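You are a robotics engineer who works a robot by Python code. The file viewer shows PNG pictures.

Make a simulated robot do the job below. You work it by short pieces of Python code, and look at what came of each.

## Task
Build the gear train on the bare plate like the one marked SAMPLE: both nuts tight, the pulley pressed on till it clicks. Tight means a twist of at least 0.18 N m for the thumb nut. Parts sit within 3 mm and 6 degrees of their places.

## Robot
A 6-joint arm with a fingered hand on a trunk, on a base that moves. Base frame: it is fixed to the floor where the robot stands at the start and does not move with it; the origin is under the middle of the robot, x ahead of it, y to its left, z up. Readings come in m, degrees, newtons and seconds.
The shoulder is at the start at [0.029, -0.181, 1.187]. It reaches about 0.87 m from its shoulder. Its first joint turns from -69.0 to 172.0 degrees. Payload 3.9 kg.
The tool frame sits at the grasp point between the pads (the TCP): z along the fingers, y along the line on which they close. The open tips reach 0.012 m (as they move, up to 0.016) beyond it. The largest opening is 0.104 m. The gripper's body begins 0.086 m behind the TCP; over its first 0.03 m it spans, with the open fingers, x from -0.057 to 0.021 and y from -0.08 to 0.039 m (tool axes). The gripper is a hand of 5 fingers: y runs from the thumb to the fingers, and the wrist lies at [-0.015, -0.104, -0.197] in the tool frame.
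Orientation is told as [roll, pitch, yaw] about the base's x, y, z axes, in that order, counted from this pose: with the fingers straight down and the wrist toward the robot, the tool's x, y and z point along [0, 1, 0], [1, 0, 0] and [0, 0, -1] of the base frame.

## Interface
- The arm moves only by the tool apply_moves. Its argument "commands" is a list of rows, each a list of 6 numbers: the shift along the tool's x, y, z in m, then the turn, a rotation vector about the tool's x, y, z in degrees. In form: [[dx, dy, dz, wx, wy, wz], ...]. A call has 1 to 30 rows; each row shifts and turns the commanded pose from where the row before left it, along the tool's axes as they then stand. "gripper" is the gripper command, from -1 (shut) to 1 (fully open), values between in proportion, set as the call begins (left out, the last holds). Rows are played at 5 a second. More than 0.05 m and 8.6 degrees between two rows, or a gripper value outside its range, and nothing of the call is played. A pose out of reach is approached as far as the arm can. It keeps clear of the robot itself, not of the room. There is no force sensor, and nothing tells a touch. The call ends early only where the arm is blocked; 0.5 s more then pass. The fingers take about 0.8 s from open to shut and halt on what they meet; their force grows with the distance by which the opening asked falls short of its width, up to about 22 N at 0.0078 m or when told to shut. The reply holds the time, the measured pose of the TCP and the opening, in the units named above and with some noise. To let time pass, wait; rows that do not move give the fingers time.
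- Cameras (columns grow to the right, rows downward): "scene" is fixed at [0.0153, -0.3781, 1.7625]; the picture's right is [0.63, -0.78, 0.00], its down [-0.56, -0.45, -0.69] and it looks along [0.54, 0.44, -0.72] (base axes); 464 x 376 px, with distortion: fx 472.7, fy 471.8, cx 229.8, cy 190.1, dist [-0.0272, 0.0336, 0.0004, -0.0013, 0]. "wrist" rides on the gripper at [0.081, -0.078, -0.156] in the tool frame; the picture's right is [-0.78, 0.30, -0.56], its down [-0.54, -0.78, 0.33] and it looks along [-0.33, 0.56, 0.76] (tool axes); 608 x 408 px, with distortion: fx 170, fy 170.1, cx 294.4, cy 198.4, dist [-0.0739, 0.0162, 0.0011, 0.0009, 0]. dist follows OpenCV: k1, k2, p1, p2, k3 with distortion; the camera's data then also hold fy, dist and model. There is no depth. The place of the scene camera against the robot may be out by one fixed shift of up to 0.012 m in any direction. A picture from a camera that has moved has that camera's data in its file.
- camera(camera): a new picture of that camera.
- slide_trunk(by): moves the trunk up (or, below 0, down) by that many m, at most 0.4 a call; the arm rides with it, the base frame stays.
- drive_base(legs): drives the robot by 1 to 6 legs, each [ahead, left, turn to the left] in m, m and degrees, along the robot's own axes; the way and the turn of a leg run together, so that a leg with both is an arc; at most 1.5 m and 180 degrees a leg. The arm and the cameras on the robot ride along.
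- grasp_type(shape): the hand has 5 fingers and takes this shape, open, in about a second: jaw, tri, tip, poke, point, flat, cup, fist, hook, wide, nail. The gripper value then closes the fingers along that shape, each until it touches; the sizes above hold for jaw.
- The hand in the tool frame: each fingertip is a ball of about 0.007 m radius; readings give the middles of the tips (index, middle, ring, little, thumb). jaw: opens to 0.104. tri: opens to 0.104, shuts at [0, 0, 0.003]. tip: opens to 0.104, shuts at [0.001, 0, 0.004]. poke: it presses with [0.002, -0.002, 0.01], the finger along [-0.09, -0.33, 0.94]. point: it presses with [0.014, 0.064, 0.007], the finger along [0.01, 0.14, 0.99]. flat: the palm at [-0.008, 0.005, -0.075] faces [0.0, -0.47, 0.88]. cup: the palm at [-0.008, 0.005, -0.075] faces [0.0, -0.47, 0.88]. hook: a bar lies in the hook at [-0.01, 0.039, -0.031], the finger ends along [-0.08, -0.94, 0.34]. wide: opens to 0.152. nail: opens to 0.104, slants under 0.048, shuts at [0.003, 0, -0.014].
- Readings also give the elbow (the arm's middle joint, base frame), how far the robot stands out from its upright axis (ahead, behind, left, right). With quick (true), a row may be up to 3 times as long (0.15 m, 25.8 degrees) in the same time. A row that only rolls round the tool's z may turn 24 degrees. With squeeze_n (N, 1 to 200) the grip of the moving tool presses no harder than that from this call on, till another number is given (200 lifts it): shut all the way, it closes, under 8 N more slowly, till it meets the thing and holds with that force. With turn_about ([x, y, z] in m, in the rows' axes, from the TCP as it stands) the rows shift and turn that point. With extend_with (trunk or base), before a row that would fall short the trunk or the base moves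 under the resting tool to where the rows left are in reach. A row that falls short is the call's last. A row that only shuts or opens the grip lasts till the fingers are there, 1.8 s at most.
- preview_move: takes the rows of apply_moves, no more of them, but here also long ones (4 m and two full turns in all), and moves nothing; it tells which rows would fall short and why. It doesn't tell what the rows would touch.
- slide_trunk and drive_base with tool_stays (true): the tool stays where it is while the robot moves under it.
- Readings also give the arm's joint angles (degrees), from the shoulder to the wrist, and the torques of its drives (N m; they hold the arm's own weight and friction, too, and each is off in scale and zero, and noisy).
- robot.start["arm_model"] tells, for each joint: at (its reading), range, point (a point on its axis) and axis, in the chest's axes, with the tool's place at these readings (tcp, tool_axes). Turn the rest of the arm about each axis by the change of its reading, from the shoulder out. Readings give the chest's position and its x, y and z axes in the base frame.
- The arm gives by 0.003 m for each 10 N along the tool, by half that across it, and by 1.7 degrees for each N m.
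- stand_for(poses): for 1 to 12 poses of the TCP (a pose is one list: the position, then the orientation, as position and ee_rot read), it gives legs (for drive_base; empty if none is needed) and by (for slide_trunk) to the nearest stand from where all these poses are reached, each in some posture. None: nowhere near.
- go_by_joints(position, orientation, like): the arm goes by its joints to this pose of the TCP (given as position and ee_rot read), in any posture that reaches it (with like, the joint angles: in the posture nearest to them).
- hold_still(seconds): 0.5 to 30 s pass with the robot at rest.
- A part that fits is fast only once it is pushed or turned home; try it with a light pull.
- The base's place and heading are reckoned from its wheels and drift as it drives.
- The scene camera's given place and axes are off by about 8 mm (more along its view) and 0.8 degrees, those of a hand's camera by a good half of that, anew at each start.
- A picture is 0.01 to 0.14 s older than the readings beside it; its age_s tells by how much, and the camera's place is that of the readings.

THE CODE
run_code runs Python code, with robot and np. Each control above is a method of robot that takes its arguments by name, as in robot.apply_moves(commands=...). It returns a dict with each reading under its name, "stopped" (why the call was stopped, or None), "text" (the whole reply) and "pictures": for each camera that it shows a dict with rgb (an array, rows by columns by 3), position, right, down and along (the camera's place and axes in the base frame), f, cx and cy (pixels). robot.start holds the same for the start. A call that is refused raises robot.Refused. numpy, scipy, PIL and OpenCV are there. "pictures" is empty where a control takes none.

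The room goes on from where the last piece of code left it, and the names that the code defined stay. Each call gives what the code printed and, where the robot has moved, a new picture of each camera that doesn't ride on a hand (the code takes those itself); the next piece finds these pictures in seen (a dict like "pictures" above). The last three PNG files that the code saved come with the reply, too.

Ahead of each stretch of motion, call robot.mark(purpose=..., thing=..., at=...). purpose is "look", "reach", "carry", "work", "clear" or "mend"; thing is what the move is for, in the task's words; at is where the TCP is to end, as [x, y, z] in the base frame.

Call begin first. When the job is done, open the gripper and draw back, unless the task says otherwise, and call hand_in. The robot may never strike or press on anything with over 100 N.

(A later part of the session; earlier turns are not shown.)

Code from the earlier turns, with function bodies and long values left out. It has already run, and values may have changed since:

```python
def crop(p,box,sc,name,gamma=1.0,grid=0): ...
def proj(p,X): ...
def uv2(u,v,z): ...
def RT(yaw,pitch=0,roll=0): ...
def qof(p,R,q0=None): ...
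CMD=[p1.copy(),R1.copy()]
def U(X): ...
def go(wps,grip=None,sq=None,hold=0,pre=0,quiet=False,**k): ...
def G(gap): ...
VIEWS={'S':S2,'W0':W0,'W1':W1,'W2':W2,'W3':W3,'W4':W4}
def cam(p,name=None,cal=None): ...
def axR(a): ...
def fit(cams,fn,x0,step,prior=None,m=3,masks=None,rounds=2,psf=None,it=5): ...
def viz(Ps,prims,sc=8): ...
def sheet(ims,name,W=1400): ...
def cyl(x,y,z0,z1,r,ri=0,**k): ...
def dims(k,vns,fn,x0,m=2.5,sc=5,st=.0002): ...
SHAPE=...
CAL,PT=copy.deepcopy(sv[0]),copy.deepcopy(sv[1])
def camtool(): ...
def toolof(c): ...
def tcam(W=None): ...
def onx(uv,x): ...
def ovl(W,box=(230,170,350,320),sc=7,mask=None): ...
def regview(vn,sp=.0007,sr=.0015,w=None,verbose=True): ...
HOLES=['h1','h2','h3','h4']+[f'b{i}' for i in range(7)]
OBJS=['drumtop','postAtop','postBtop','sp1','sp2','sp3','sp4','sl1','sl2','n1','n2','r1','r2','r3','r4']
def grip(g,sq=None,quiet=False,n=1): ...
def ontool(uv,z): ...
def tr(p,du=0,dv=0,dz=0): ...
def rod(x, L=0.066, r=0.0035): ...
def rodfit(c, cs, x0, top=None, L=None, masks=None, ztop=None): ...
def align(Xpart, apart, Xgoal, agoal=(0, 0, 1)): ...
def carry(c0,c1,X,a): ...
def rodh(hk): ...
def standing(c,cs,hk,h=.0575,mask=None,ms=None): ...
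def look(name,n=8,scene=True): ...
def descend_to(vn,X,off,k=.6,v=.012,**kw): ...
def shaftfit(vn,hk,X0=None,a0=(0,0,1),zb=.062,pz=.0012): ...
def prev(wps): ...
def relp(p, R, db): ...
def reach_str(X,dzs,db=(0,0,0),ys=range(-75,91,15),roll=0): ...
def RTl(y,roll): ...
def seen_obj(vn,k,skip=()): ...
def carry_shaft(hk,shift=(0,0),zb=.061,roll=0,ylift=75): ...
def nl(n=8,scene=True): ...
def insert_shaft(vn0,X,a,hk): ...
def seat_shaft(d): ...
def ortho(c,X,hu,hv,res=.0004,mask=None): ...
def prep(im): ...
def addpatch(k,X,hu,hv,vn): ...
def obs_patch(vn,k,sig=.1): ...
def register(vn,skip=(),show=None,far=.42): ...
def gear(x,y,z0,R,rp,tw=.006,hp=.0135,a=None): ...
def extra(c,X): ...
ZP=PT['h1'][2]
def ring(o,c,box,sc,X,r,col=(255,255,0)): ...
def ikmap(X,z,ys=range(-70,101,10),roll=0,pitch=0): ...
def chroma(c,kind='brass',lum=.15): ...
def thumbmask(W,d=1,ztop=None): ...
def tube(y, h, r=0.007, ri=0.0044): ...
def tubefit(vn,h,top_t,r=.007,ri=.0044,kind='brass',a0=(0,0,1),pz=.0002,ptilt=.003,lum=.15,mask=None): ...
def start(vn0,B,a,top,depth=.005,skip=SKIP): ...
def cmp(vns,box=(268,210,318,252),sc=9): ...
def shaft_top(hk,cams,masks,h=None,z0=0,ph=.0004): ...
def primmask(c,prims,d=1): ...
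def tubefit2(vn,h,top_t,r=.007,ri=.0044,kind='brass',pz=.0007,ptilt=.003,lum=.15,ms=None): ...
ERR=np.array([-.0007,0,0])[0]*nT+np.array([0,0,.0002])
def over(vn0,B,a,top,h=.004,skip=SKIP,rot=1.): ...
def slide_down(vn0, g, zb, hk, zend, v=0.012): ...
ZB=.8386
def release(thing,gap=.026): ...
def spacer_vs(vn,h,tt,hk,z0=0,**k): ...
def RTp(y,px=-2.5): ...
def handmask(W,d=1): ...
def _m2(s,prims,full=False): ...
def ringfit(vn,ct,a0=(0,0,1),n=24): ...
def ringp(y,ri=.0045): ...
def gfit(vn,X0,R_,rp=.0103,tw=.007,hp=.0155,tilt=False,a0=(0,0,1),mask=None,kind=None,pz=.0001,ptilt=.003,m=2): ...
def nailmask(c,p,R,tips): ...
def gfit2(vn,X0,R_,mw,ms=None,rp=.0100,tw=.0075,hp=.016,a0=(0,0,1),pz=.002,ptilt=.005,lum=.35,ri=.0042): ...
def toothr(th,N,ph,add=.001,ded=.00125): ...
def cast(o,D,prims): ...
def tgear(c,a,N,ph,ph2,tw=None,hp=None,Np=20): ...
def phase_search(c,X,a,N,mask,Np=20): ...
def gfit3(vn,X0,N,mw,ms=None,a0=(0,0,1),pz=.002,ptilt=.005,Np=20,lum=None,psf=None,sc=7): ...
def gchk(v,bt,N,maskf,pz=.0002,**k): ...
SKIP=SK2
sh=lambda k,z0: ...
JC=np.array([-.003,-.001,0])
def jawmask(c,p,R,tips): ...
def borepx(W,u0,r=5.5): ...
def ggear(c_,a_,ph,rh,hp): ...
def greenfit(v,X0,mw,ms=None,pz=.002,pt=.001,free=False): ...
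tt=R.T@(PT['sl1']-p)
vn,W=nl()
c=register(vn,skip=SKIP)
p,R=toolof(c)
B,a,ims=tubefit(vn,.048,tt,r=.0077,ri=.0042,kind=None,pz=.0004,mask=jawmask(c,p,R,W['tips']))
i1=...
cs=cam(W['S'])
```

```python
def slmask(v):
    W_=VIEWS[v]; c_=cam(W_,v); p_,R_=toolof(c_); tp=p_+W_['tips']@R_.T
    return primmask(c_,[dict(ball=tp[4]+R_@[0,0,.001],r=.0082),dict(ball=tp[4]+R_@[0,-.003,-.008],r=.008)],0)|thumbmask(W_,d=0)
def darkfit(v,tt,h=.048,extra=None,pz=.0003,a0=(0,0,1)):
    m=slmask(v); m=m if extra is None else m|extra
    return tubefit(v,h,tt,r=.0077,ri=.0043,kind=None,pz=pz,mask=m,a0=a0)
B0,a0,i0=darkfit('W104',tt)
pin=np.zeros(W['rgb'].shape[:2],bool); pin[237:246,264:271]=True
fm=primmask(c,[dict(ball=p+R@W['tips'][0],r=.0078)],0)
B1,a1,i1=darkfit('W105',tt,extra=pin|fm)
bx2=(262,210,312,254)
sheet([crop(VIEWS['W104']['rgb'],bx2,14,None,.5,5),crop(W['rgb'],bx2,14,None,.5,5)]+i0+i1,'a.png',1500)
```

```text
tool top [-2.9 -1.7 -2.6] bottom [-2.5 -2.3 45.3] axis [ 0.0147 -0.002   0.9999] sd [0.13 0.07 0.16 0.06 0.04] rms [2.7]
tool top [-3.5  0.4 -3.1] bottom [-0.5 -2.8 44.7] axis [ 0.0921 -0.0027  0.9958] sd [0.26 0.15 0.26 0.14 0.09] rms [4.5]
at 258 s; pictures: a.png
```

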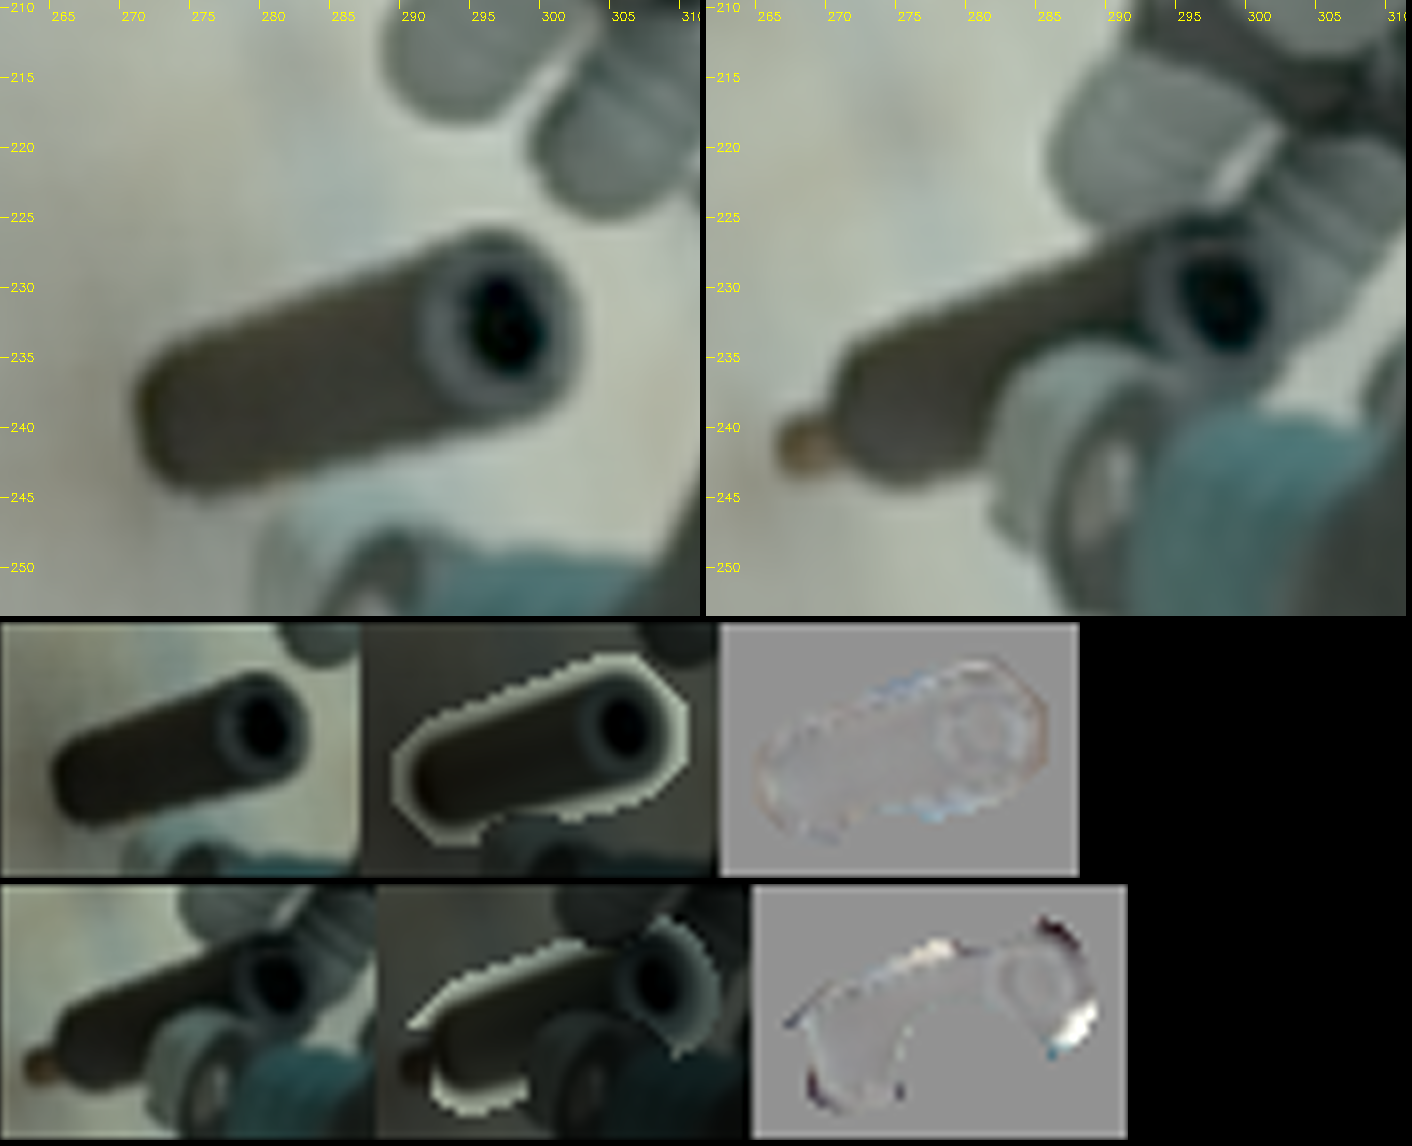

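```python
at=R.T@(a1-a0+[0,0,1.]); at/=np.linalg.norm(at); tt1=np.array([-.0033,.0003,-.003]); bt=tt1-at*.048; print(bt,at)
def level(R0,at): return axR((0,0,1))@axR(R0@at).T@R0
top=PT['postBtop'].copy(); Rg=level(RT(47),at); ph=tr(top,dz=.005)-Rg@bt-ERR
print(qof(tr(ph,dz=.008),Rg),qof(np.r_[tr(ph,du=-.015,dv=-.04)[:2],.972],Rg))
go([(np.r_[tr(ph,du=-.015,dv=-.045)[:2],.968],Rg,.025),(tr(ph,dz=.008),Rg,.018),(ph,Rg,.005)])
vn,W=nl(); c=register(vn,skip=SKIP); p,R=toolof(c); cs=cam(W['S'])
print('pred vs top',(U(p+R@bt-top)*1e3).round(2), proj(c,top)[0], proj(cs,top)[0])
sheet([ovl(W,(245,185,335,275),8),crop(W['S'],(235,215,295,280),10,None,.7,10)],'a.png',1600)
```

```text
[-0.0009 -0.0025  0.0449] [-0.0508  0.0575 -0.997 ]
(array([-18.,  83.,   0.,  97., 113., -42., -55.]), 47.0, 0.0) (array([-22.,  87.,   0.,  89., 127., -42., -69.]), 37.0, 0.0002)
t 260.2 uvz [0.5343 0.1783 0.9694] rpy [-3.0, -3.4, 24.7] err mm [ 0.5 -0.5 -0. ] deg [ 0.02 -0.13 -0.19] gap 0.007 q [-18.3, 82.4, 0.0, 97.2, 111.2, -41.3, -54.6] 
W106 tips [[5.8, 11.8, 3.2], [-11.3, 9.8, 5.0], [-0.4, -12.0, 2.9]]
W106 n 10 rms 0.11 [] true tool [0.5344 0.1778 0.9689] vs cam [ 1.  -0.1 -0.3] vs reading [ 0.1 -0.5 -0.5] vs cmd [ 0.6 -1.  -0.5]
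pred vs top [ 1.3  -0.96  4.32] [272.2909 238.9816] [263.2132 248.3137]
at 260 s; pictures: scene, a.png
```

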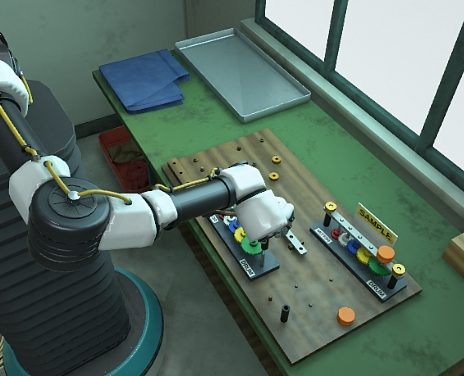

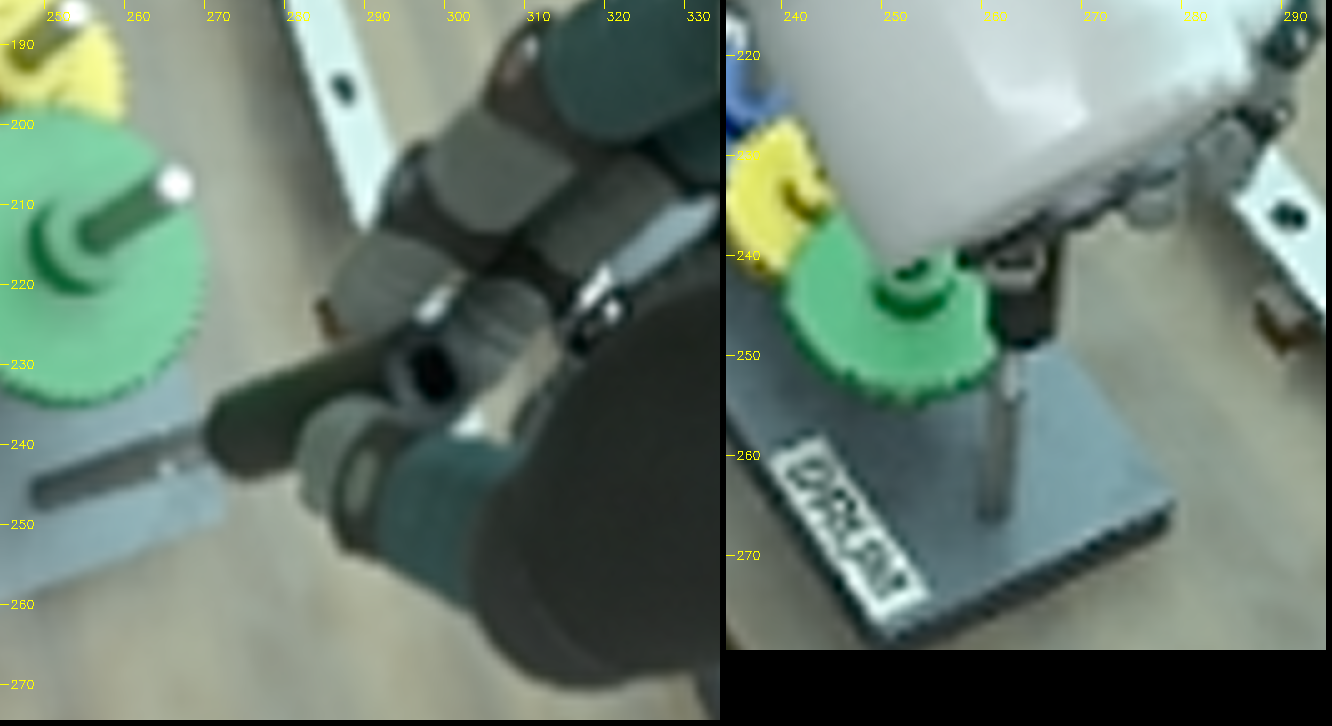

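```python
fm=primmask(c,[dict(ball=p+R@W['tips'][0],r=.0078)],0)
B1,a1_,i1=darkfit(vn,tt1,extra=fm); print('fit vs top',(U(B1-top)*1e3).round(2))
Wp=W; B=p+R@bt; d=U(B-top); pn=tr(CMD[0],du=-d[0]+.0001,dv=-d[1]-.0003,dz=-.001)
go([(pn,CMD[1],.002),(tr(pn,dz=-d[2]+.001-.006),CMD[1],.003)])
vn,W=nl(); c=register(vn,skip=SKIP); p,R=toolof(c); B=p+R@bt; print((U(B-top)*1e3).round(1),W['tq'],Wp['tq'])
sheet([crop(Wp['rgb'],bx2,11,None,.5,5),crop(W['rgb'],bx2,11,None,.5,5),crop(W['S'],(245,225,285,275),10,None,.7,10)]+i1,'a.png',1600)
```

```text
tool top [-3.1  0.6 -2.9] bottom [-0.5 -2.9 44.9] axis [0.0099 0.0077 0.9999] sd [0.34 0.23 0.28 0.17 0.14] rms [6.2]
fit vs top [ 0.8  -1.03  4.25]
t 261.7 uvz [0.5332 0.1785 0.9588] rpy [-3.0, -3.4, 24.7] err mm [ 0.5 -1.  -0.3] deg [ 0.02 -0.13 -0.19] gap 0.0071 q [-16.5, 78.6, 0.0, 96.9, 106.9, -43.4, -53.6] 
W107 tips [[5.8, 11.8, 3.2], [-10.8, 10.9, 4.8], [-0.4, -12.0, 2.9]]
W107 n 10 rms 0.16 [] true tool [0.5334 0.1793 0.9584] vs cam [-0.7 -1.1 -0.6] vs reading [ 0.2  0.8 -0.4] vs cmd [ 0.7 -0.2 -0.7]
[ 0.4  0.6 -6.2] [5.19, 14.56, 1.78, 1.62, -0.22, 0.73, 0.11] [4.85, 14.83, 1.9, 0.52, -0.25, 0.69, -0.01]
at 262 s; pictures: scene, a.png
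```

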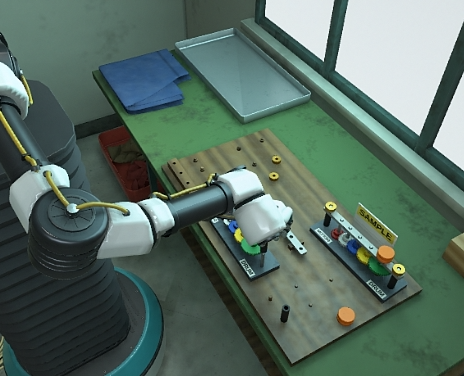

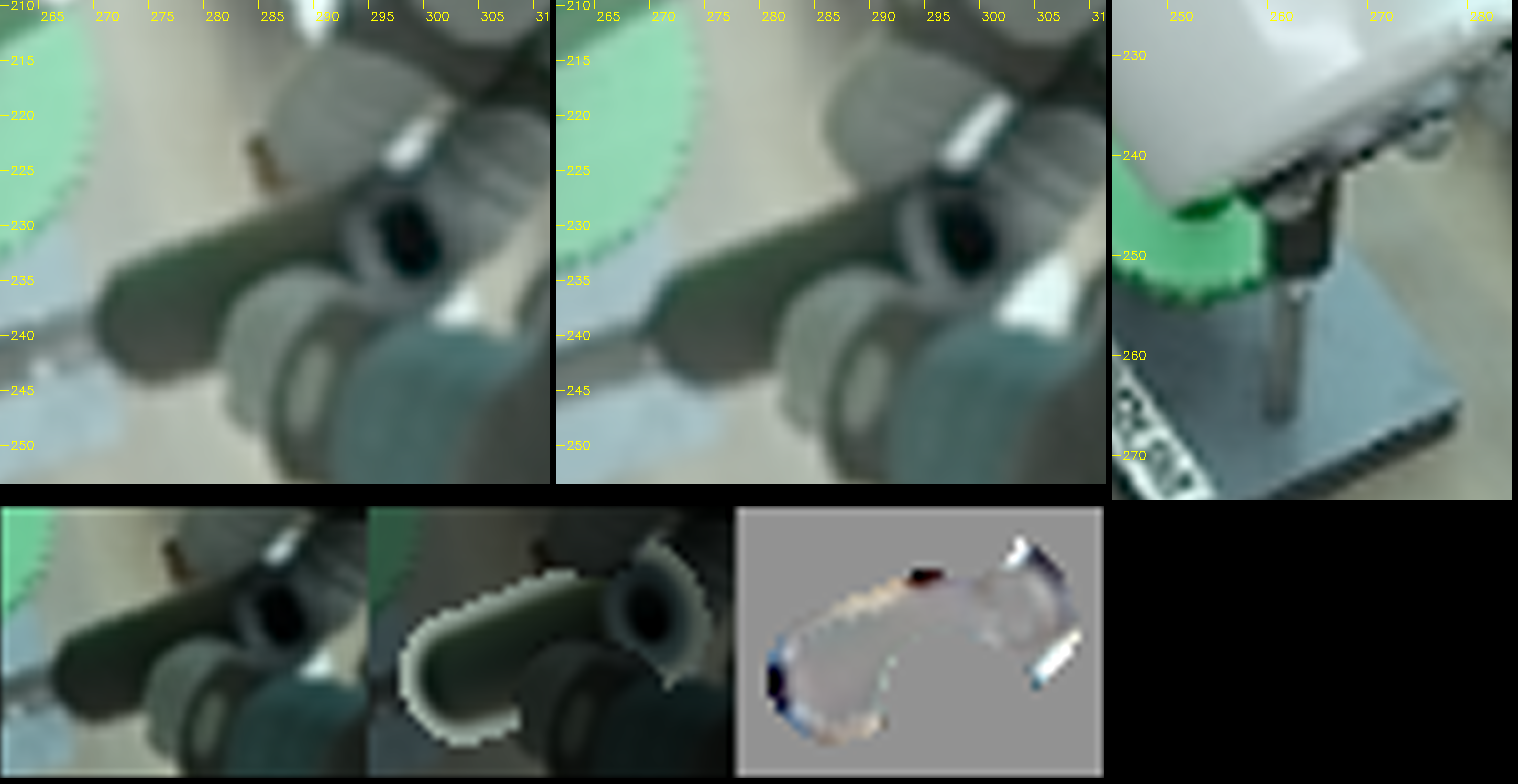

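```python
PT['postB']=np.r_[PT['postBtop'][:2],ZP]; PT['postA']=np.r_[PT['postAtop'][:2],ZP]
g=p+R@(tt1-at*.0065); Wp=W; OBJS.remove('postBtop')
vn=slide_down(vn,g,B[2],'postB',ZP+.0035,v=.013)
W=VIEWS[vn]; c=cam(W,vn); p,R=toolof(c); print('pred base',(U(p+R@bt-PT['postB'])*1e3).round(1),W['tq'])
sheet([ovl(W,(245,175,345,285),6),crop(W['rgb'],bx2,11,None,.5,5)],'a.png',1700)
```

```text
off axis [0.2 0.5] down 57.9
t 263.8 uvz [0.5327 0.1774 0.9008] rpy [-3.0, -3.4, 24.7] err mm [ 0.2 -1.7 -0.4] deg [ 0.02 -0.13 -0.19] gap 0.0057 q [-8.7, 62.8, 0.0, 90.3, 93.8, -52.3, -56.8] 
W108 tips [[5.8, 11.8, 3.2], [-11.7, 9.8, 6.1], [-0.4, -12.0, 2.9]]
W108 n 9 rms 0.09 [] true tool [0.5327 0.179  0.9015] vs cam [-0.5  0.6  0.2] vs reading [0.  1.5 0.7] vs cmd [ 0.2 -0.1  0.3]
pred base [-0.4  0.2  4.5] [5.29, 13.4, 1.78, 2.56, -0.31, 0.39, 0.01]
at 264 s; pictures: scene, a.png
```

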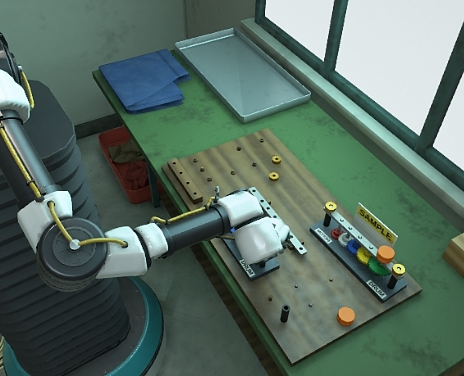

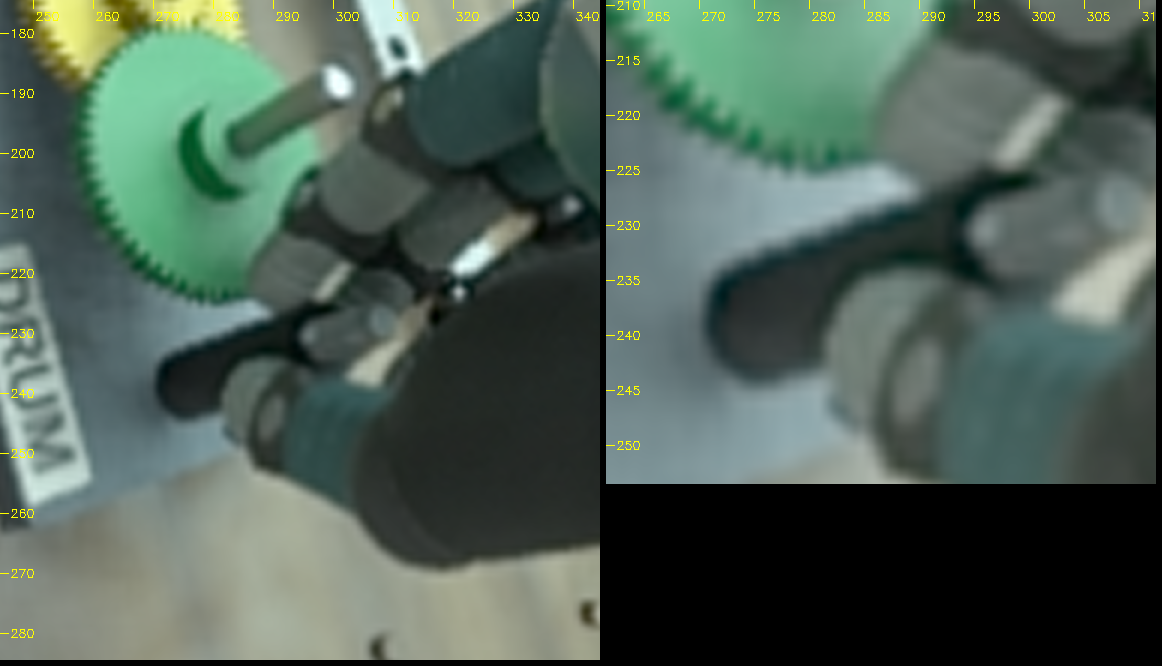

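```python
release('black sleeve',.022)
go([(tr(CMD[0],dz=.01),CMD[1],.008),(tr(CMD[0],du=.002,dz=.040),RT(45),.02)],quiet=True)
vb,Wb=nl(); cb=register(vb,skip=SKIP)
Rg=RT(32); pg=tr(PT['sl2'],dz=-.009)-Rg@JC
robot.mark(purpose='reach',thing='black sleeve',at=pg.tolist())
go([(uv2(.527,.135,.942),RT(42),.025),(tr(pg,dv=.006,dz=.048),Rg,.028),(tr(pg,dz=.031),Rg,.015)],grip=G(.030))
vn,W=nl(); s_,im=seen_obj(vn,'sl2',skip=SKIP); c=cam(W,vn); p,R=toolof(c); cs=cam(W['S'])
sheet([ovl(Wb,(205,165,335,305),5),ovl(W,(225,175,365,315),5),crop(W['S'],(205,185,305,335),4,None,.7,10),im],'a.png',1900)
```

```text
W109 tips [[6.1, 18.2, 4.0], [-11.5, 18.8, 3.3], [1.0, -19.6, 2.5]]
W109 n 10 rms 0.07 [] true tool [0.5351 0.18   0.9405] vs cam [-0.1  0.5  0.2] vs reading [-0.6  0.8 -0.2] vs cmd [ 0.7  0.9 -0.7]
t 268.2 uvz [0.5107 0.0486 0.909 ] rpy [0.2, -0.1, 9.9] err mm [1.7 0.  0.2] deg [0.22 0.02 0.1 ] gap 0.0271 q [-3.0, 67.3, 0.0, 68.3, 102.5, -57.1, -61.5] 
W110 tips [[7.0, 21.3, 3.7], [-11.1, 21.9, 4.0], [-0.1, -23.6, 2.8]]
W110 n 9 rms 0.14 [] true tool [0.5099 0.0494 0.9092] vs cam [0.4 0.9 0.7] vs reading [-0.8  0.9  0.2] vs cmd [1.  0.9 0.5]
sl2 seen [-3.5 -2.6 22.5] map [-3.3 -2.3 22.5]
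at 268 s; pictures: scene, a.png
```

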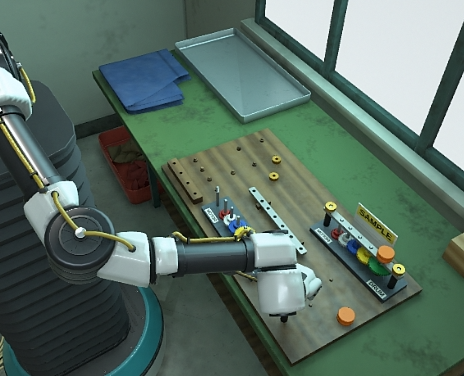

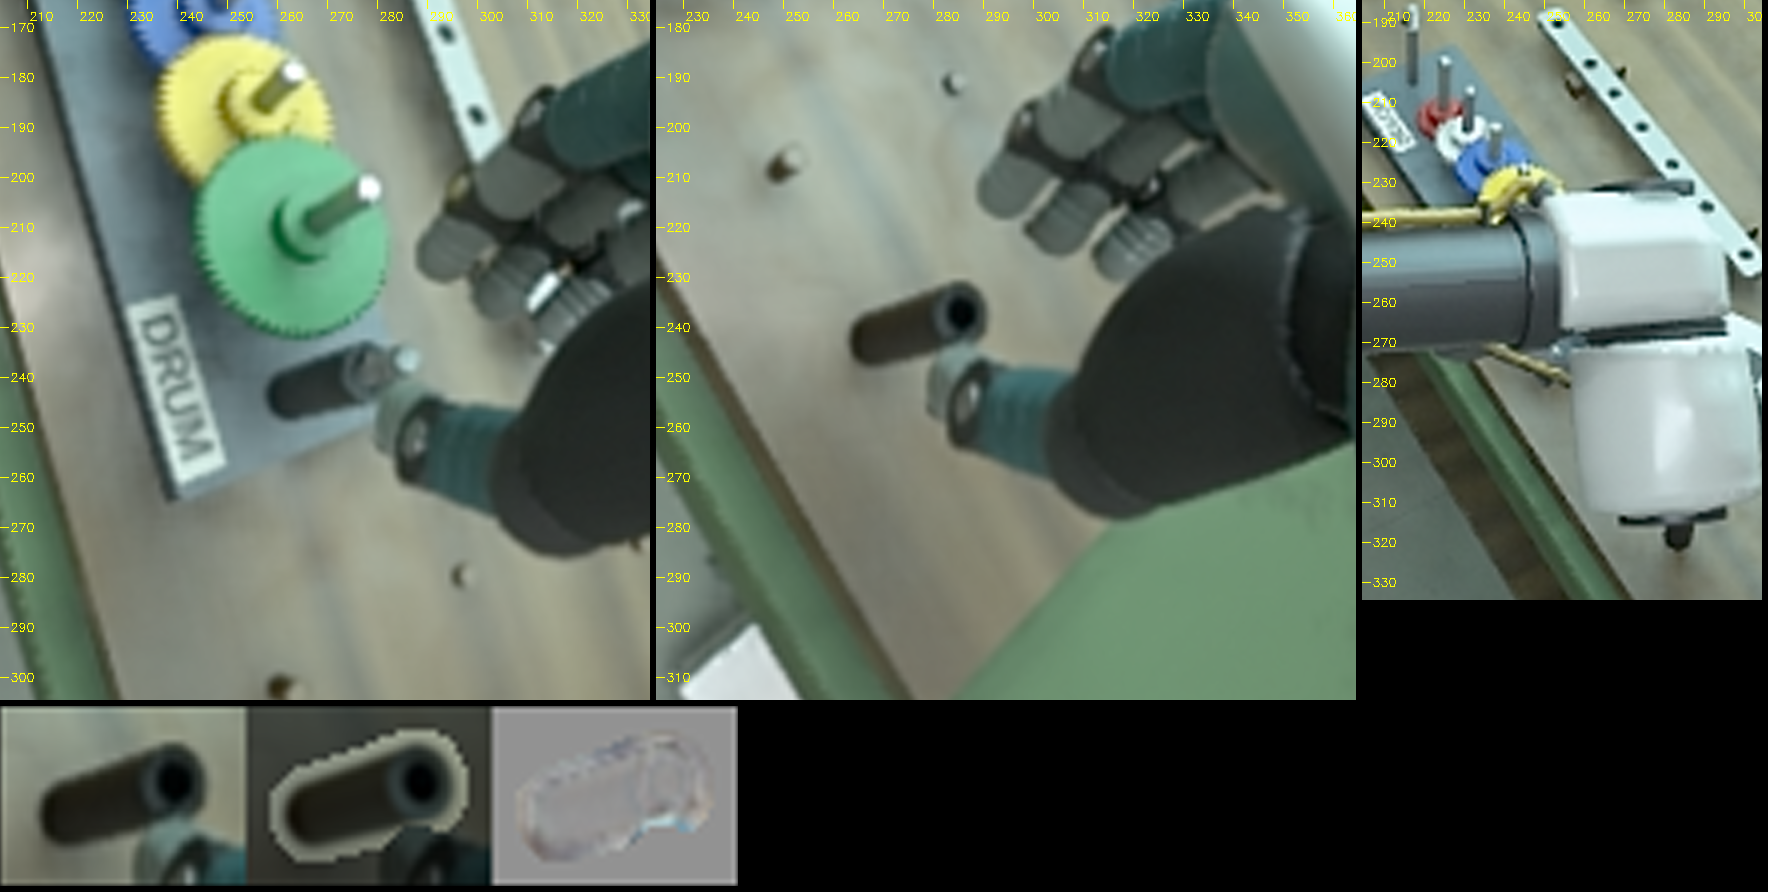

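```python
X=p+R@s_
descend_to(vn,X,(-.003,.0002,-.009),k=1.,v=.012)
vn,W=nl(4,False); v0=vn; c=register(vn,skip=SKIP+['sl2']); p,R=toolof(c); tt=R.T@(X-p); print('sleeve top in tool',(tt*1e3).round(1))
assert abs(tt[0]+.0028)<.002 and abs(tt[1])<.002 and -.012<tt[2]<-.006
B0,a0,i0=darkfit(v0,tt); at0=R.T@a0-R.T@np.array([0,0,1.])
grip(-1,5); OBJS.remove('sl2')
robot.mark(purpose='carry',thing='black sleeve',at=np.r_[PT['postAtop'][:2],ZP+.04].tolist())
go([(tr(CMD[0],dz=.010),CMD[1],.005),(tr(CMD[0],dz=.028),CMD[1],.012)])
vn,W=nl(); c=register(vn,skip=SKIP); p,R=toolof(c)
pin=primmask(c,[cyl(X[0],X[1],ZB,ZB+.008,.004)],0)&~primmask(c,tube([*(p+R@tt),0,0],.048,.007),0)
fm=primmask(c,[dict(ball=p+R@W['tips'][0],r=.0078)],0)
B1,a1,i1=darkfit(vn,tt,extra=pin|fm)
sheet([crop(VIEWS[v0]['rgb'],bx2,14,None,.5,5),crop(W['rgb'],bx2,14,None,.5,5)]+i0+i1,'a.png',1500)
```

```text
t 270.2 uvz [0.5082 0.047  0.8775] rpy [0.2, -0.1, 9.9] err mm [1.4 0.3 0.2] deg [0.22 0.02 0.1 ] gap 0.0271 q [1.5, 61.8, 0.0, 62.4, 98.0, -59.3, -65.8] 
W111 tips [[7.0, 21.3, 3.7], [-11.1, 21.9, 4.0], [-0.1, -23.6, 2.8]]
W111 n 9 rms 0.12 [] true tool [0.5075 0.0478 0.8779] vs cam [-0.3  2.   0.4] vs reading [-0.7  0.8  0.4] vs cmd [0.7 1.1 0.6]
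sleeve top in tool [-3.3  0.4 -8.9]
tool top [-3.5  0.9 -8.6] bottom [-3.4  0.5 39.4] axis [ 0.0102 -0.0015  0.9999] sd [0.13 0.11 0.19 0.06 0.06] rms [2.8]
t 271.5 uvz [0.5085 0.0472 0.8779] rpy [0.2, -0.1, 9.9] err mm [1.6 0.5 0.6] deg [0.22 0.02 0.1 ] gap 0.0085 q [1.6, 61.9, 0.0, 62.4, 98.0, -59.3, -65.7] 
t 272.9 uvz [0.5067 0.0464 0.906 ] rpy [0.2, -0.1, 9.9] err mm [-0.1 -0.3  0.7] deg [0.22 0.02 0.1 ] gap 0.0096 q [-3.2, 67.2, 0.0, 67.6, 102.9, -57.1, -62.5] 
W112 tips [[6.8, 5.2, 3.8], [-11.7, 13.2, 4.3], [-0.3, -12.0, 2.3]]
W112 n 9 rms 0.15 [] true tool [0.5069 0.0468 0.906 ] vs cam [ 0.4  0.7 -0. ] vs reading [ 0.2  0.4 -0. ] vs cmd [0.1 0.1 0.7]
tool top [-7.8  0.3 -8.8] bottom [-4.5  0.6 39. ] axis [ 0.0335 -0.066   0.9973] sd [0.3  0.29 0.28 0.17 0.17] rms [5.5]
at 273 s; pictures: scene, a.png
```

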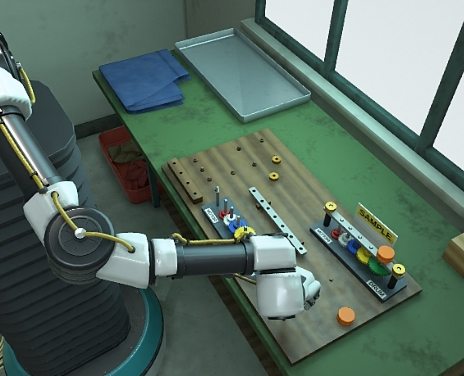

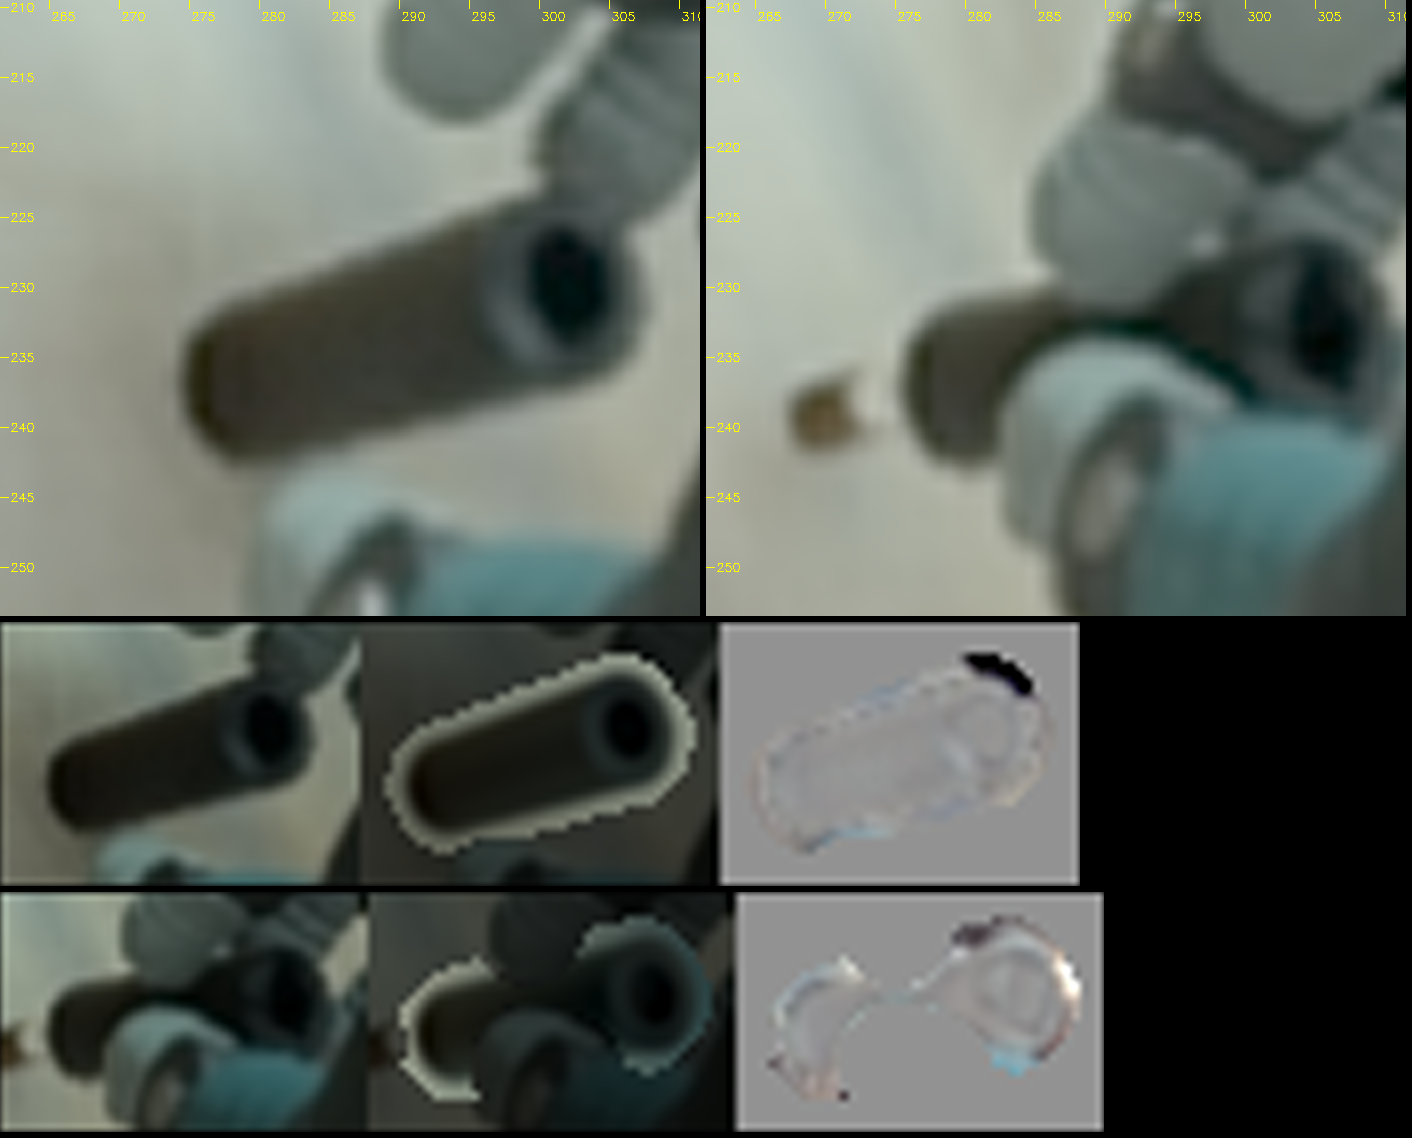

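```python
at=R.T@a1-at0; at/=np.linalg.norm(at); tt1=np.array([-.0076,0,-.009]); bt=tt1-at*.048; print(bt,at)
top=PT['postAtop'].copy(); Rg=level(RT(32),at); ph=tr(top,dz=.005)-Rg@bt-ERR
wps=[(uv2(.545,.08,.935),RT(35),.025),(uv2(.588,.17,.945),RT(38),.04),(uv2(.588,.33,.965),Rg,.045),(tr(ph,dz=.010),Rg,.025),(ph,Rg,.005)]
for w_ in wps: print(qof(w_[0],w_[1]))
go(wps)
vn,W=nl(); c=register(vn,skip=SKIP); p,R=toolof(c); cs=cam(W['S'])
print('pred vs top',(U(p+R@bt-top)*1e3).round(2), proj(c,top)[0], proj(cs,top)[0])
fm=primmask(c,[dict(ball=p+R@W['tips'][0],r=.0078)],0)
B1,a1,i1=darkfit(vn,tt1,extra=fm); print('fit vs top',(U(B1-top)*1e3).round(2))
sheet([ovl(W,(245,185,335,275),8),crop(W['S'],(195,160,255,225),10,None,.7,10)]+i1,'a.png',1600)
```

```text
[-0.0046  0.0007  0.0389] [-0.0634 -0.0147 -0.9979]
(array([  5.,  63.,   0.,  71.,  93., -63., -56.]), 52.0, 0.0)
(array([ 10.,  54.,   0.,  84.,  78., -68., -43.]), 47.0, 0.0)
(array([  6.,  33.,   0., 112.,  43., -78., -16.]), 32.0, 0.0)
(array([ -0.,  22.,   0., 126.,  31., -87., -13.]), 18.0, 0.0001)
(array([ -1.,  21.,   0., 125.,  31., -86., -14.]), 19.0, 0.0)
t 276.6 uvz [0.534  0.3989 0.9637] rpy [-3.6, 1.1, 9.5] err mm [-0.   1.   0.6] deg [-0.11  0.24 -0.27] gap 0.007 q [-0.8, 20.6, 0.0, 125.9, 29.8, -86.7, -13.8] 
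W113 tips [[6.5, 4.9, 3.0], [-10.3, 13.5, 5.7], [-0.3, -12.0, 2.3]]
W113 n 4 rms 0.06 [] true tool [0.5341 0.3983 0.9635] vs cam [ 0.6 -0.3  0.9] vs reading [ 0.1 -0.6 -0.2] vs cmd [0.1 0.4 0.4]
pred vs top [0.68 0.3  5.2 ] [278.0841 238.1649] [217.1915 186.7054]
tool top [-7.2 -1.2 -8.9] bottom [-1.8 -1.7 38.8] axis [ 0.0494 -0.0259  0.9984] sd [0.4  0.35 0.29 0.24 0.18] rms [9.4]
fit vs top [-2.8   1.37  5.2 ]
at 277 s; pictures: scene, a.png
```

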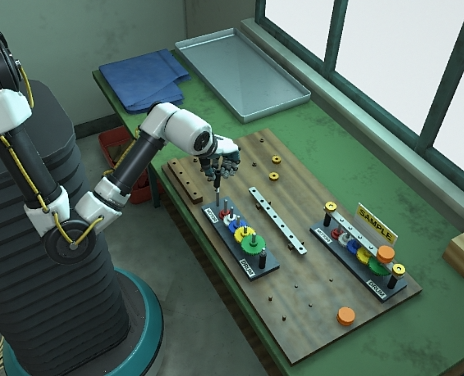

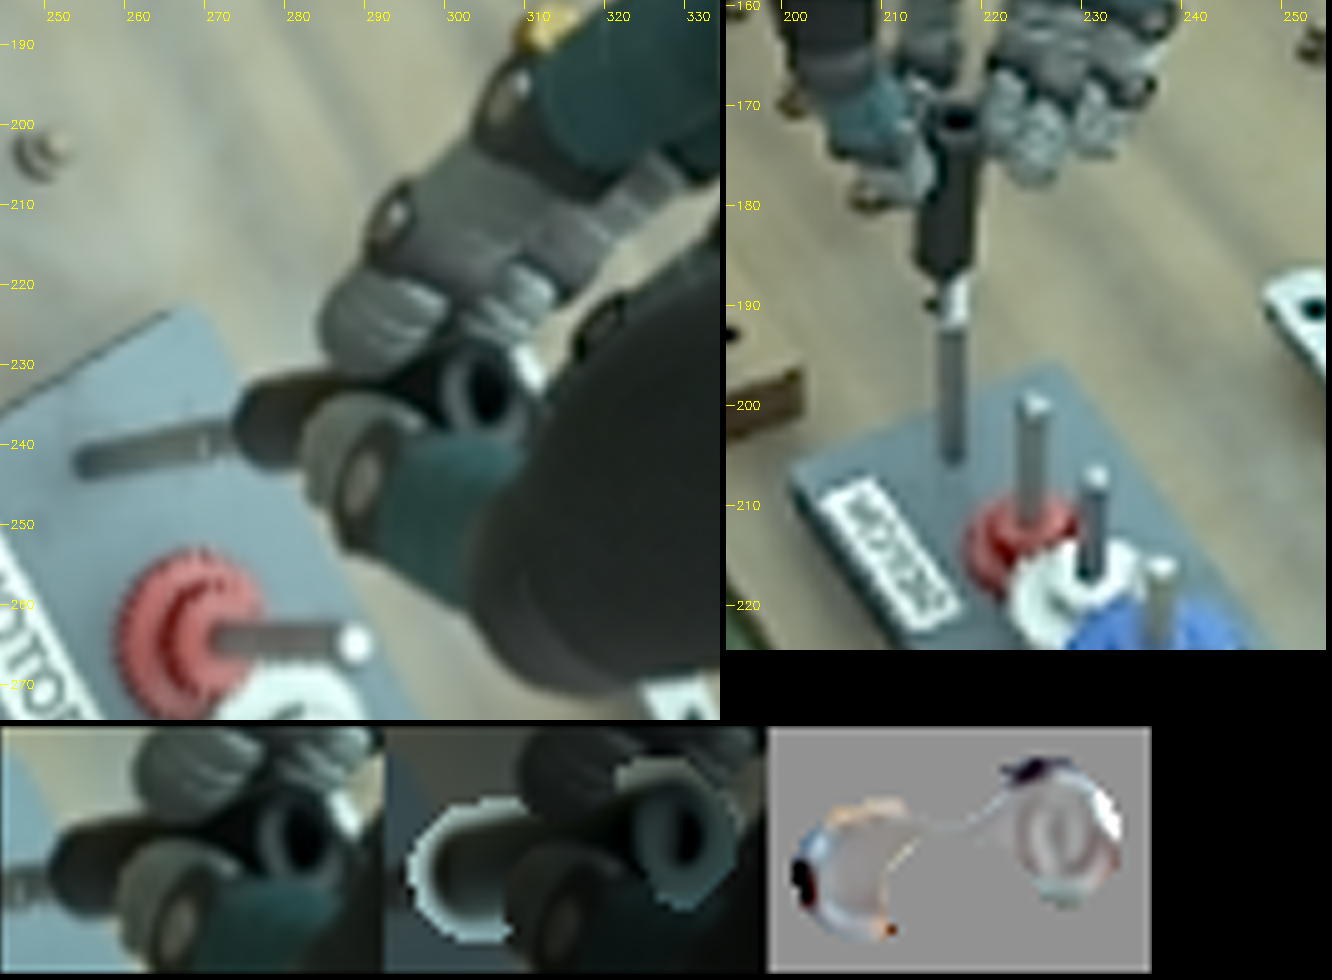

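```python
def darkfit2(v,tt,extra,ms,a0=(0,0,1),h=.048):
    W_=VIEWS[v]; c_=cam(W_,v); cs_=cam(W_['S']); p_,R_=toolof(c_); fn=lambda y:tube(y,h,.0077,.0043)
    y,s2,Ps,rms=fit([c_,cs_],fn,[*(p_+R_@tt),a0[0]/40,a0[1]/40],.0002,masks=[slmask(v)|extra,ms],prior=[.003,.003,.001,.003,.003],rounds=3,m=2)
    a_=np.r_[y[3:]*40,1]; a_/=np.linalg.norm(a_); B_=y[:3]-a_*h; print('tool top',(R_.T@(y[:3]-p_)*1e3).round(1),'bottom',(R_.T@(B_-p_)*1e3).round(1),'axis',U(a_),'sd',(s2*1e3).round(2),rms.round(1)); return B_,a_,viz(Ps,fn(y),8)
ms=np.zeros(W['S']['rgb'].shape[:2],bool); ms[165:181,205:215]=True; ms[160:170,205:230]=True; ms[165:179,220:230]=True; ms[187:195,213:221]=True
pm=np.zeros(W['rgb'].shape[:2],bool); pm[236:243,266:274]=True
B2,a2,i2=darkfit2(vn,tt1,fm|pm,ms,a1); print('fit vs top',(U(B2-top)*1e3).round(2))
pt_,i3=shaft_top('postA',[c,cs],[primmask(c,tube([*(B2+a2*.048),a2[0]/40,a2[1]/40],.048,.0077),1),primmask(cs,tube([*(B2+a2*.048),a2[0]/40,a2[1]/40],.048,.0077),1)],h=.0676)
sheet([crop(VIEWS['W112']['rgb'],bx2,12,None,.5,5),crop(W['rgb'],bx2,12,None,.5,5)]+i2+i3,'a.png',1500)
```

```text
tool top [-8.4 -0.2 -7.8] bottom [-2.4 -1.2 39.8] axis [ 0.0634 -0.0321  0.9975] sd [0.26 0.23 0.3  0.16 0.13] [8.3 5.8]
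fit vs top [-2.06  1.12  4.21]
postA foot [-0.6  0.1] top [-2.   0.9 67.6] sd [0.14 0.13 0.45 0.45 0.4 ] rms [3.8 7.9]
at 277 s; pictures: a.png
```

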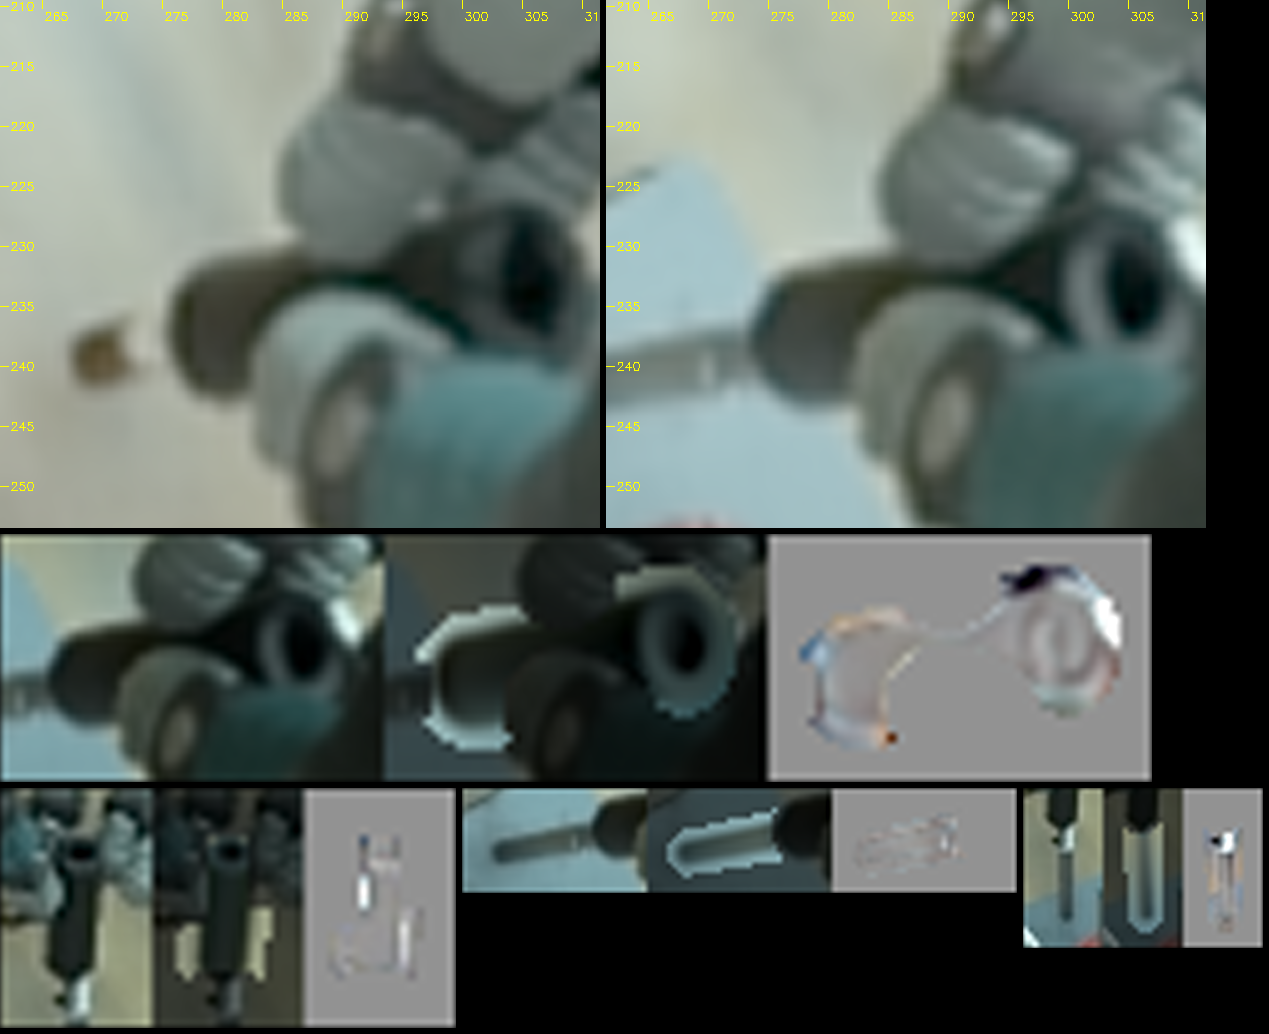

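```python
top=tr(PT['postAtop'],du=-.0003,dv=.0001); tt1=R.T@(B2+a2*.048-p); bt=R.T@(B2-p)
vn,B,a=over(vn,B2,a2,top,h=.003,rot=.8)
W=VIEWS[vn]; c=cam(W,vn); p,R=toolof(c); cs=cam(W['S'])
B2,a2,i2=darkfit2(vn,tt1,fm|pm,ms,a); print('fit vs top',(U(B2-top)*1e3).round(2))
sheet([crop(W['rgb'],(250,210,312,254),12,None,.5,5),crop(W['S'],(200,160,240,210),11,None,.7,10)]+i2,'a.png',1500)
```

```text
t 278.2 uvz [0.5358 0.3996 0.9631] rpy [-6.3, -0.7, 9.6] err mm [1.3 1.3 1.2] deg [ 0.03  0.19 -0.17] gap 0.0068 q [-2.2, 18.9, 0.0, 126.6, 26.5, -84.2, -15.9] 
W114 tips [[6.5, 4.9, 3.0], [-11.4, 12.6, 3.5], [-0.2, -11.4, 3.5]]
W114 n 5 rms 0.09 [] true tool [0.5351 0.3981 0.9624] vs cam [-0.6 -0.3 -0.9] vs reading [-0.8 -1.4 -0.7] vs cmd [ 0.5 -0.1  0.5]
pred vs top [ 1.13 -0.05  3.32] [ 0.0157 -0.0091  0.9998]
tool top [-7.6 -0.2 -8. ] bottom [-2.6 -0.9 39.8] axis [0.0002 0.0069 1.    ] sd [0.26 0.24 0.26 0.16 0.14] [8.2 6.7]
fit vs top [ 1.48 -0.13  3.36]
at 278 s; pictures: scene, a.png
```

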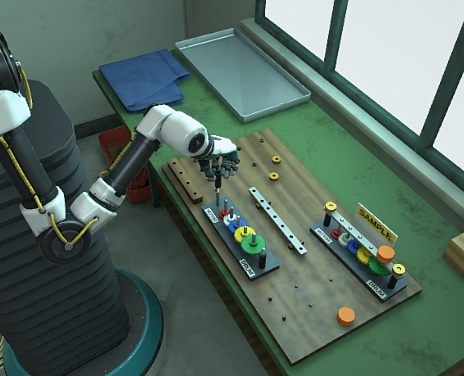

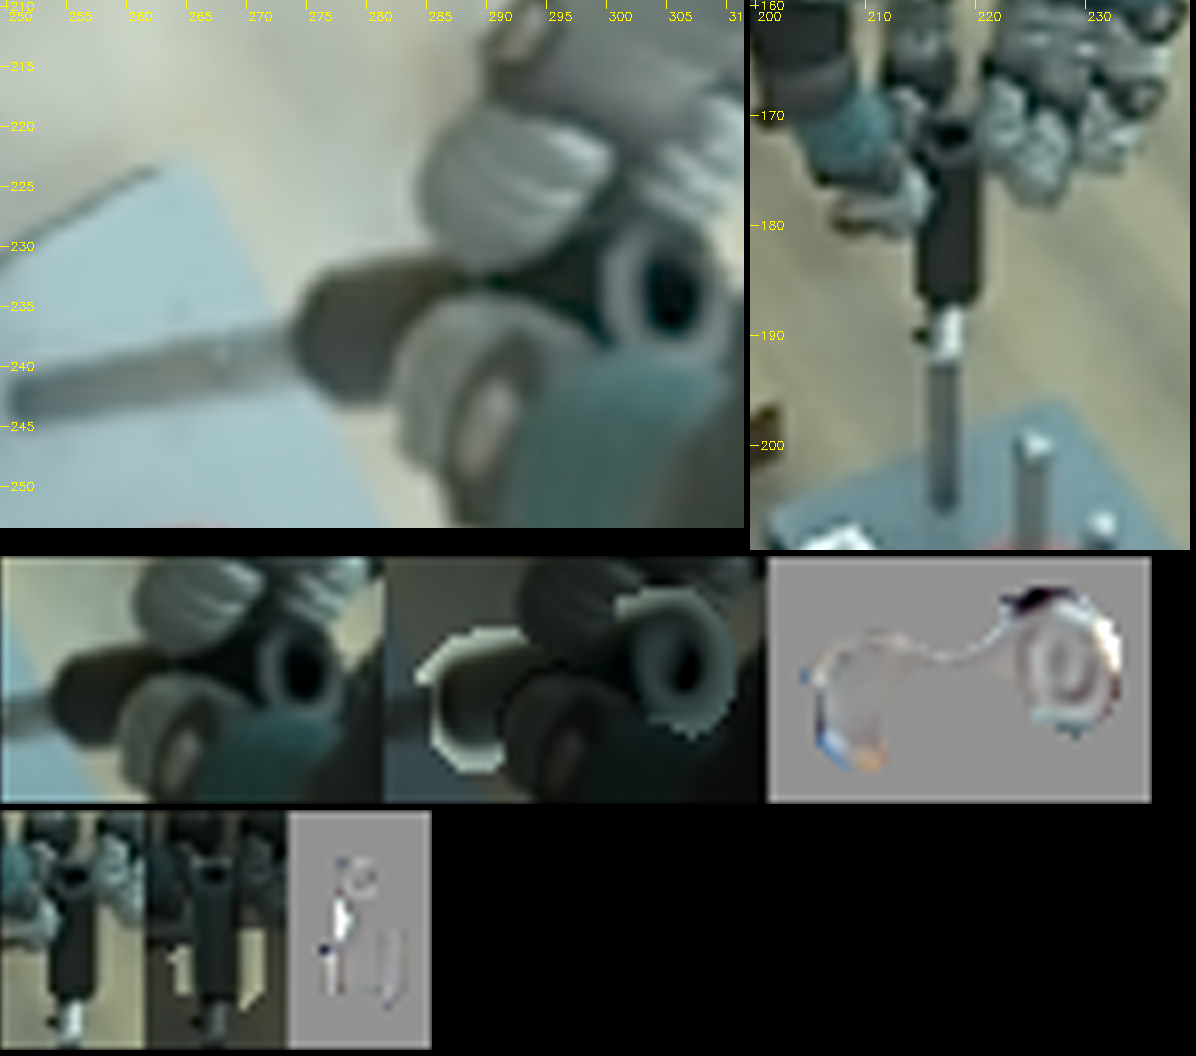

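```python
Bm=(B+B2)/2; bt=R.T@(Bm-p); tt1=R.T@(B2+a2*.048-p); Wp=W; u0=borepx(W,(305.3,233.3),4.5)
vn,B,a=start(vn,Bm,a2,top,depth=.006)
W=VIEWS[vn]; c=cam(W,vn); p,R=toolof(c); u1=borepx(W,u0,4.5); print(W['tq'],Wp['tq'],u0,u1)
B2,a2,i2=darkfit2(vn,tt1,fm|pm,np.roll(ms,3,0),a); print('fit vs top',(U(B2-top)*1e3).round(2))
sheet([crop(W['rgb'],(250,210,312,254),12,None,.5,5),crop(W['S'],(200,160,240,210),11,None,.7,10)]+i2,'a.png',1500)
```

```text
t 279.4 uvz [0.5343 0.3989 0.9532] rpy [-6.4, -0.6, 9.5] err mm [1.  0.6 0.6] deg [-0.11  0.22 -0.27] gap 0.0068 q [-3.1, 18.3, 0.0, 125.7, 25.9, -82.8, -16.8] 
W115 tips [[6.5, 4.9, 3.0], [-11.4, 12.6, 3.5], [-0.2, -11.4, 3.5]]
W115 n 5 rms 0.06 [] true tool [0.534  0.3983 0.9528] vs cam [-0.5 -0.9 -0.5] vs reading [-0.2 -0.6 -0.4] vs cmd [ 0.8 -0.   0.2]
pred vs top [ 0.37  0.   -6.23] [-0.002   0.0096  1.    ]
[5.14, 4.06, 1.77, 6.26, -0.93, 1.02, -0.04] [6.0, 4.19, 1.79, 5.91, -0.91, 0.93, -0.01] [305.4673 233.7633] [305.4782 233.8176]
tool top [-8.3 -0.3 -8.2] bottom [-2.8 -0.9 39.5] axis [ 0.0012 -0.0012  1.    ] sd [0.25 0.24 0.26 0.16 0.14] [8.2 7.3]
fit vs top [ 0.61 -0.15 -5.94]
at 279 s; pictures: scene, a.png
```

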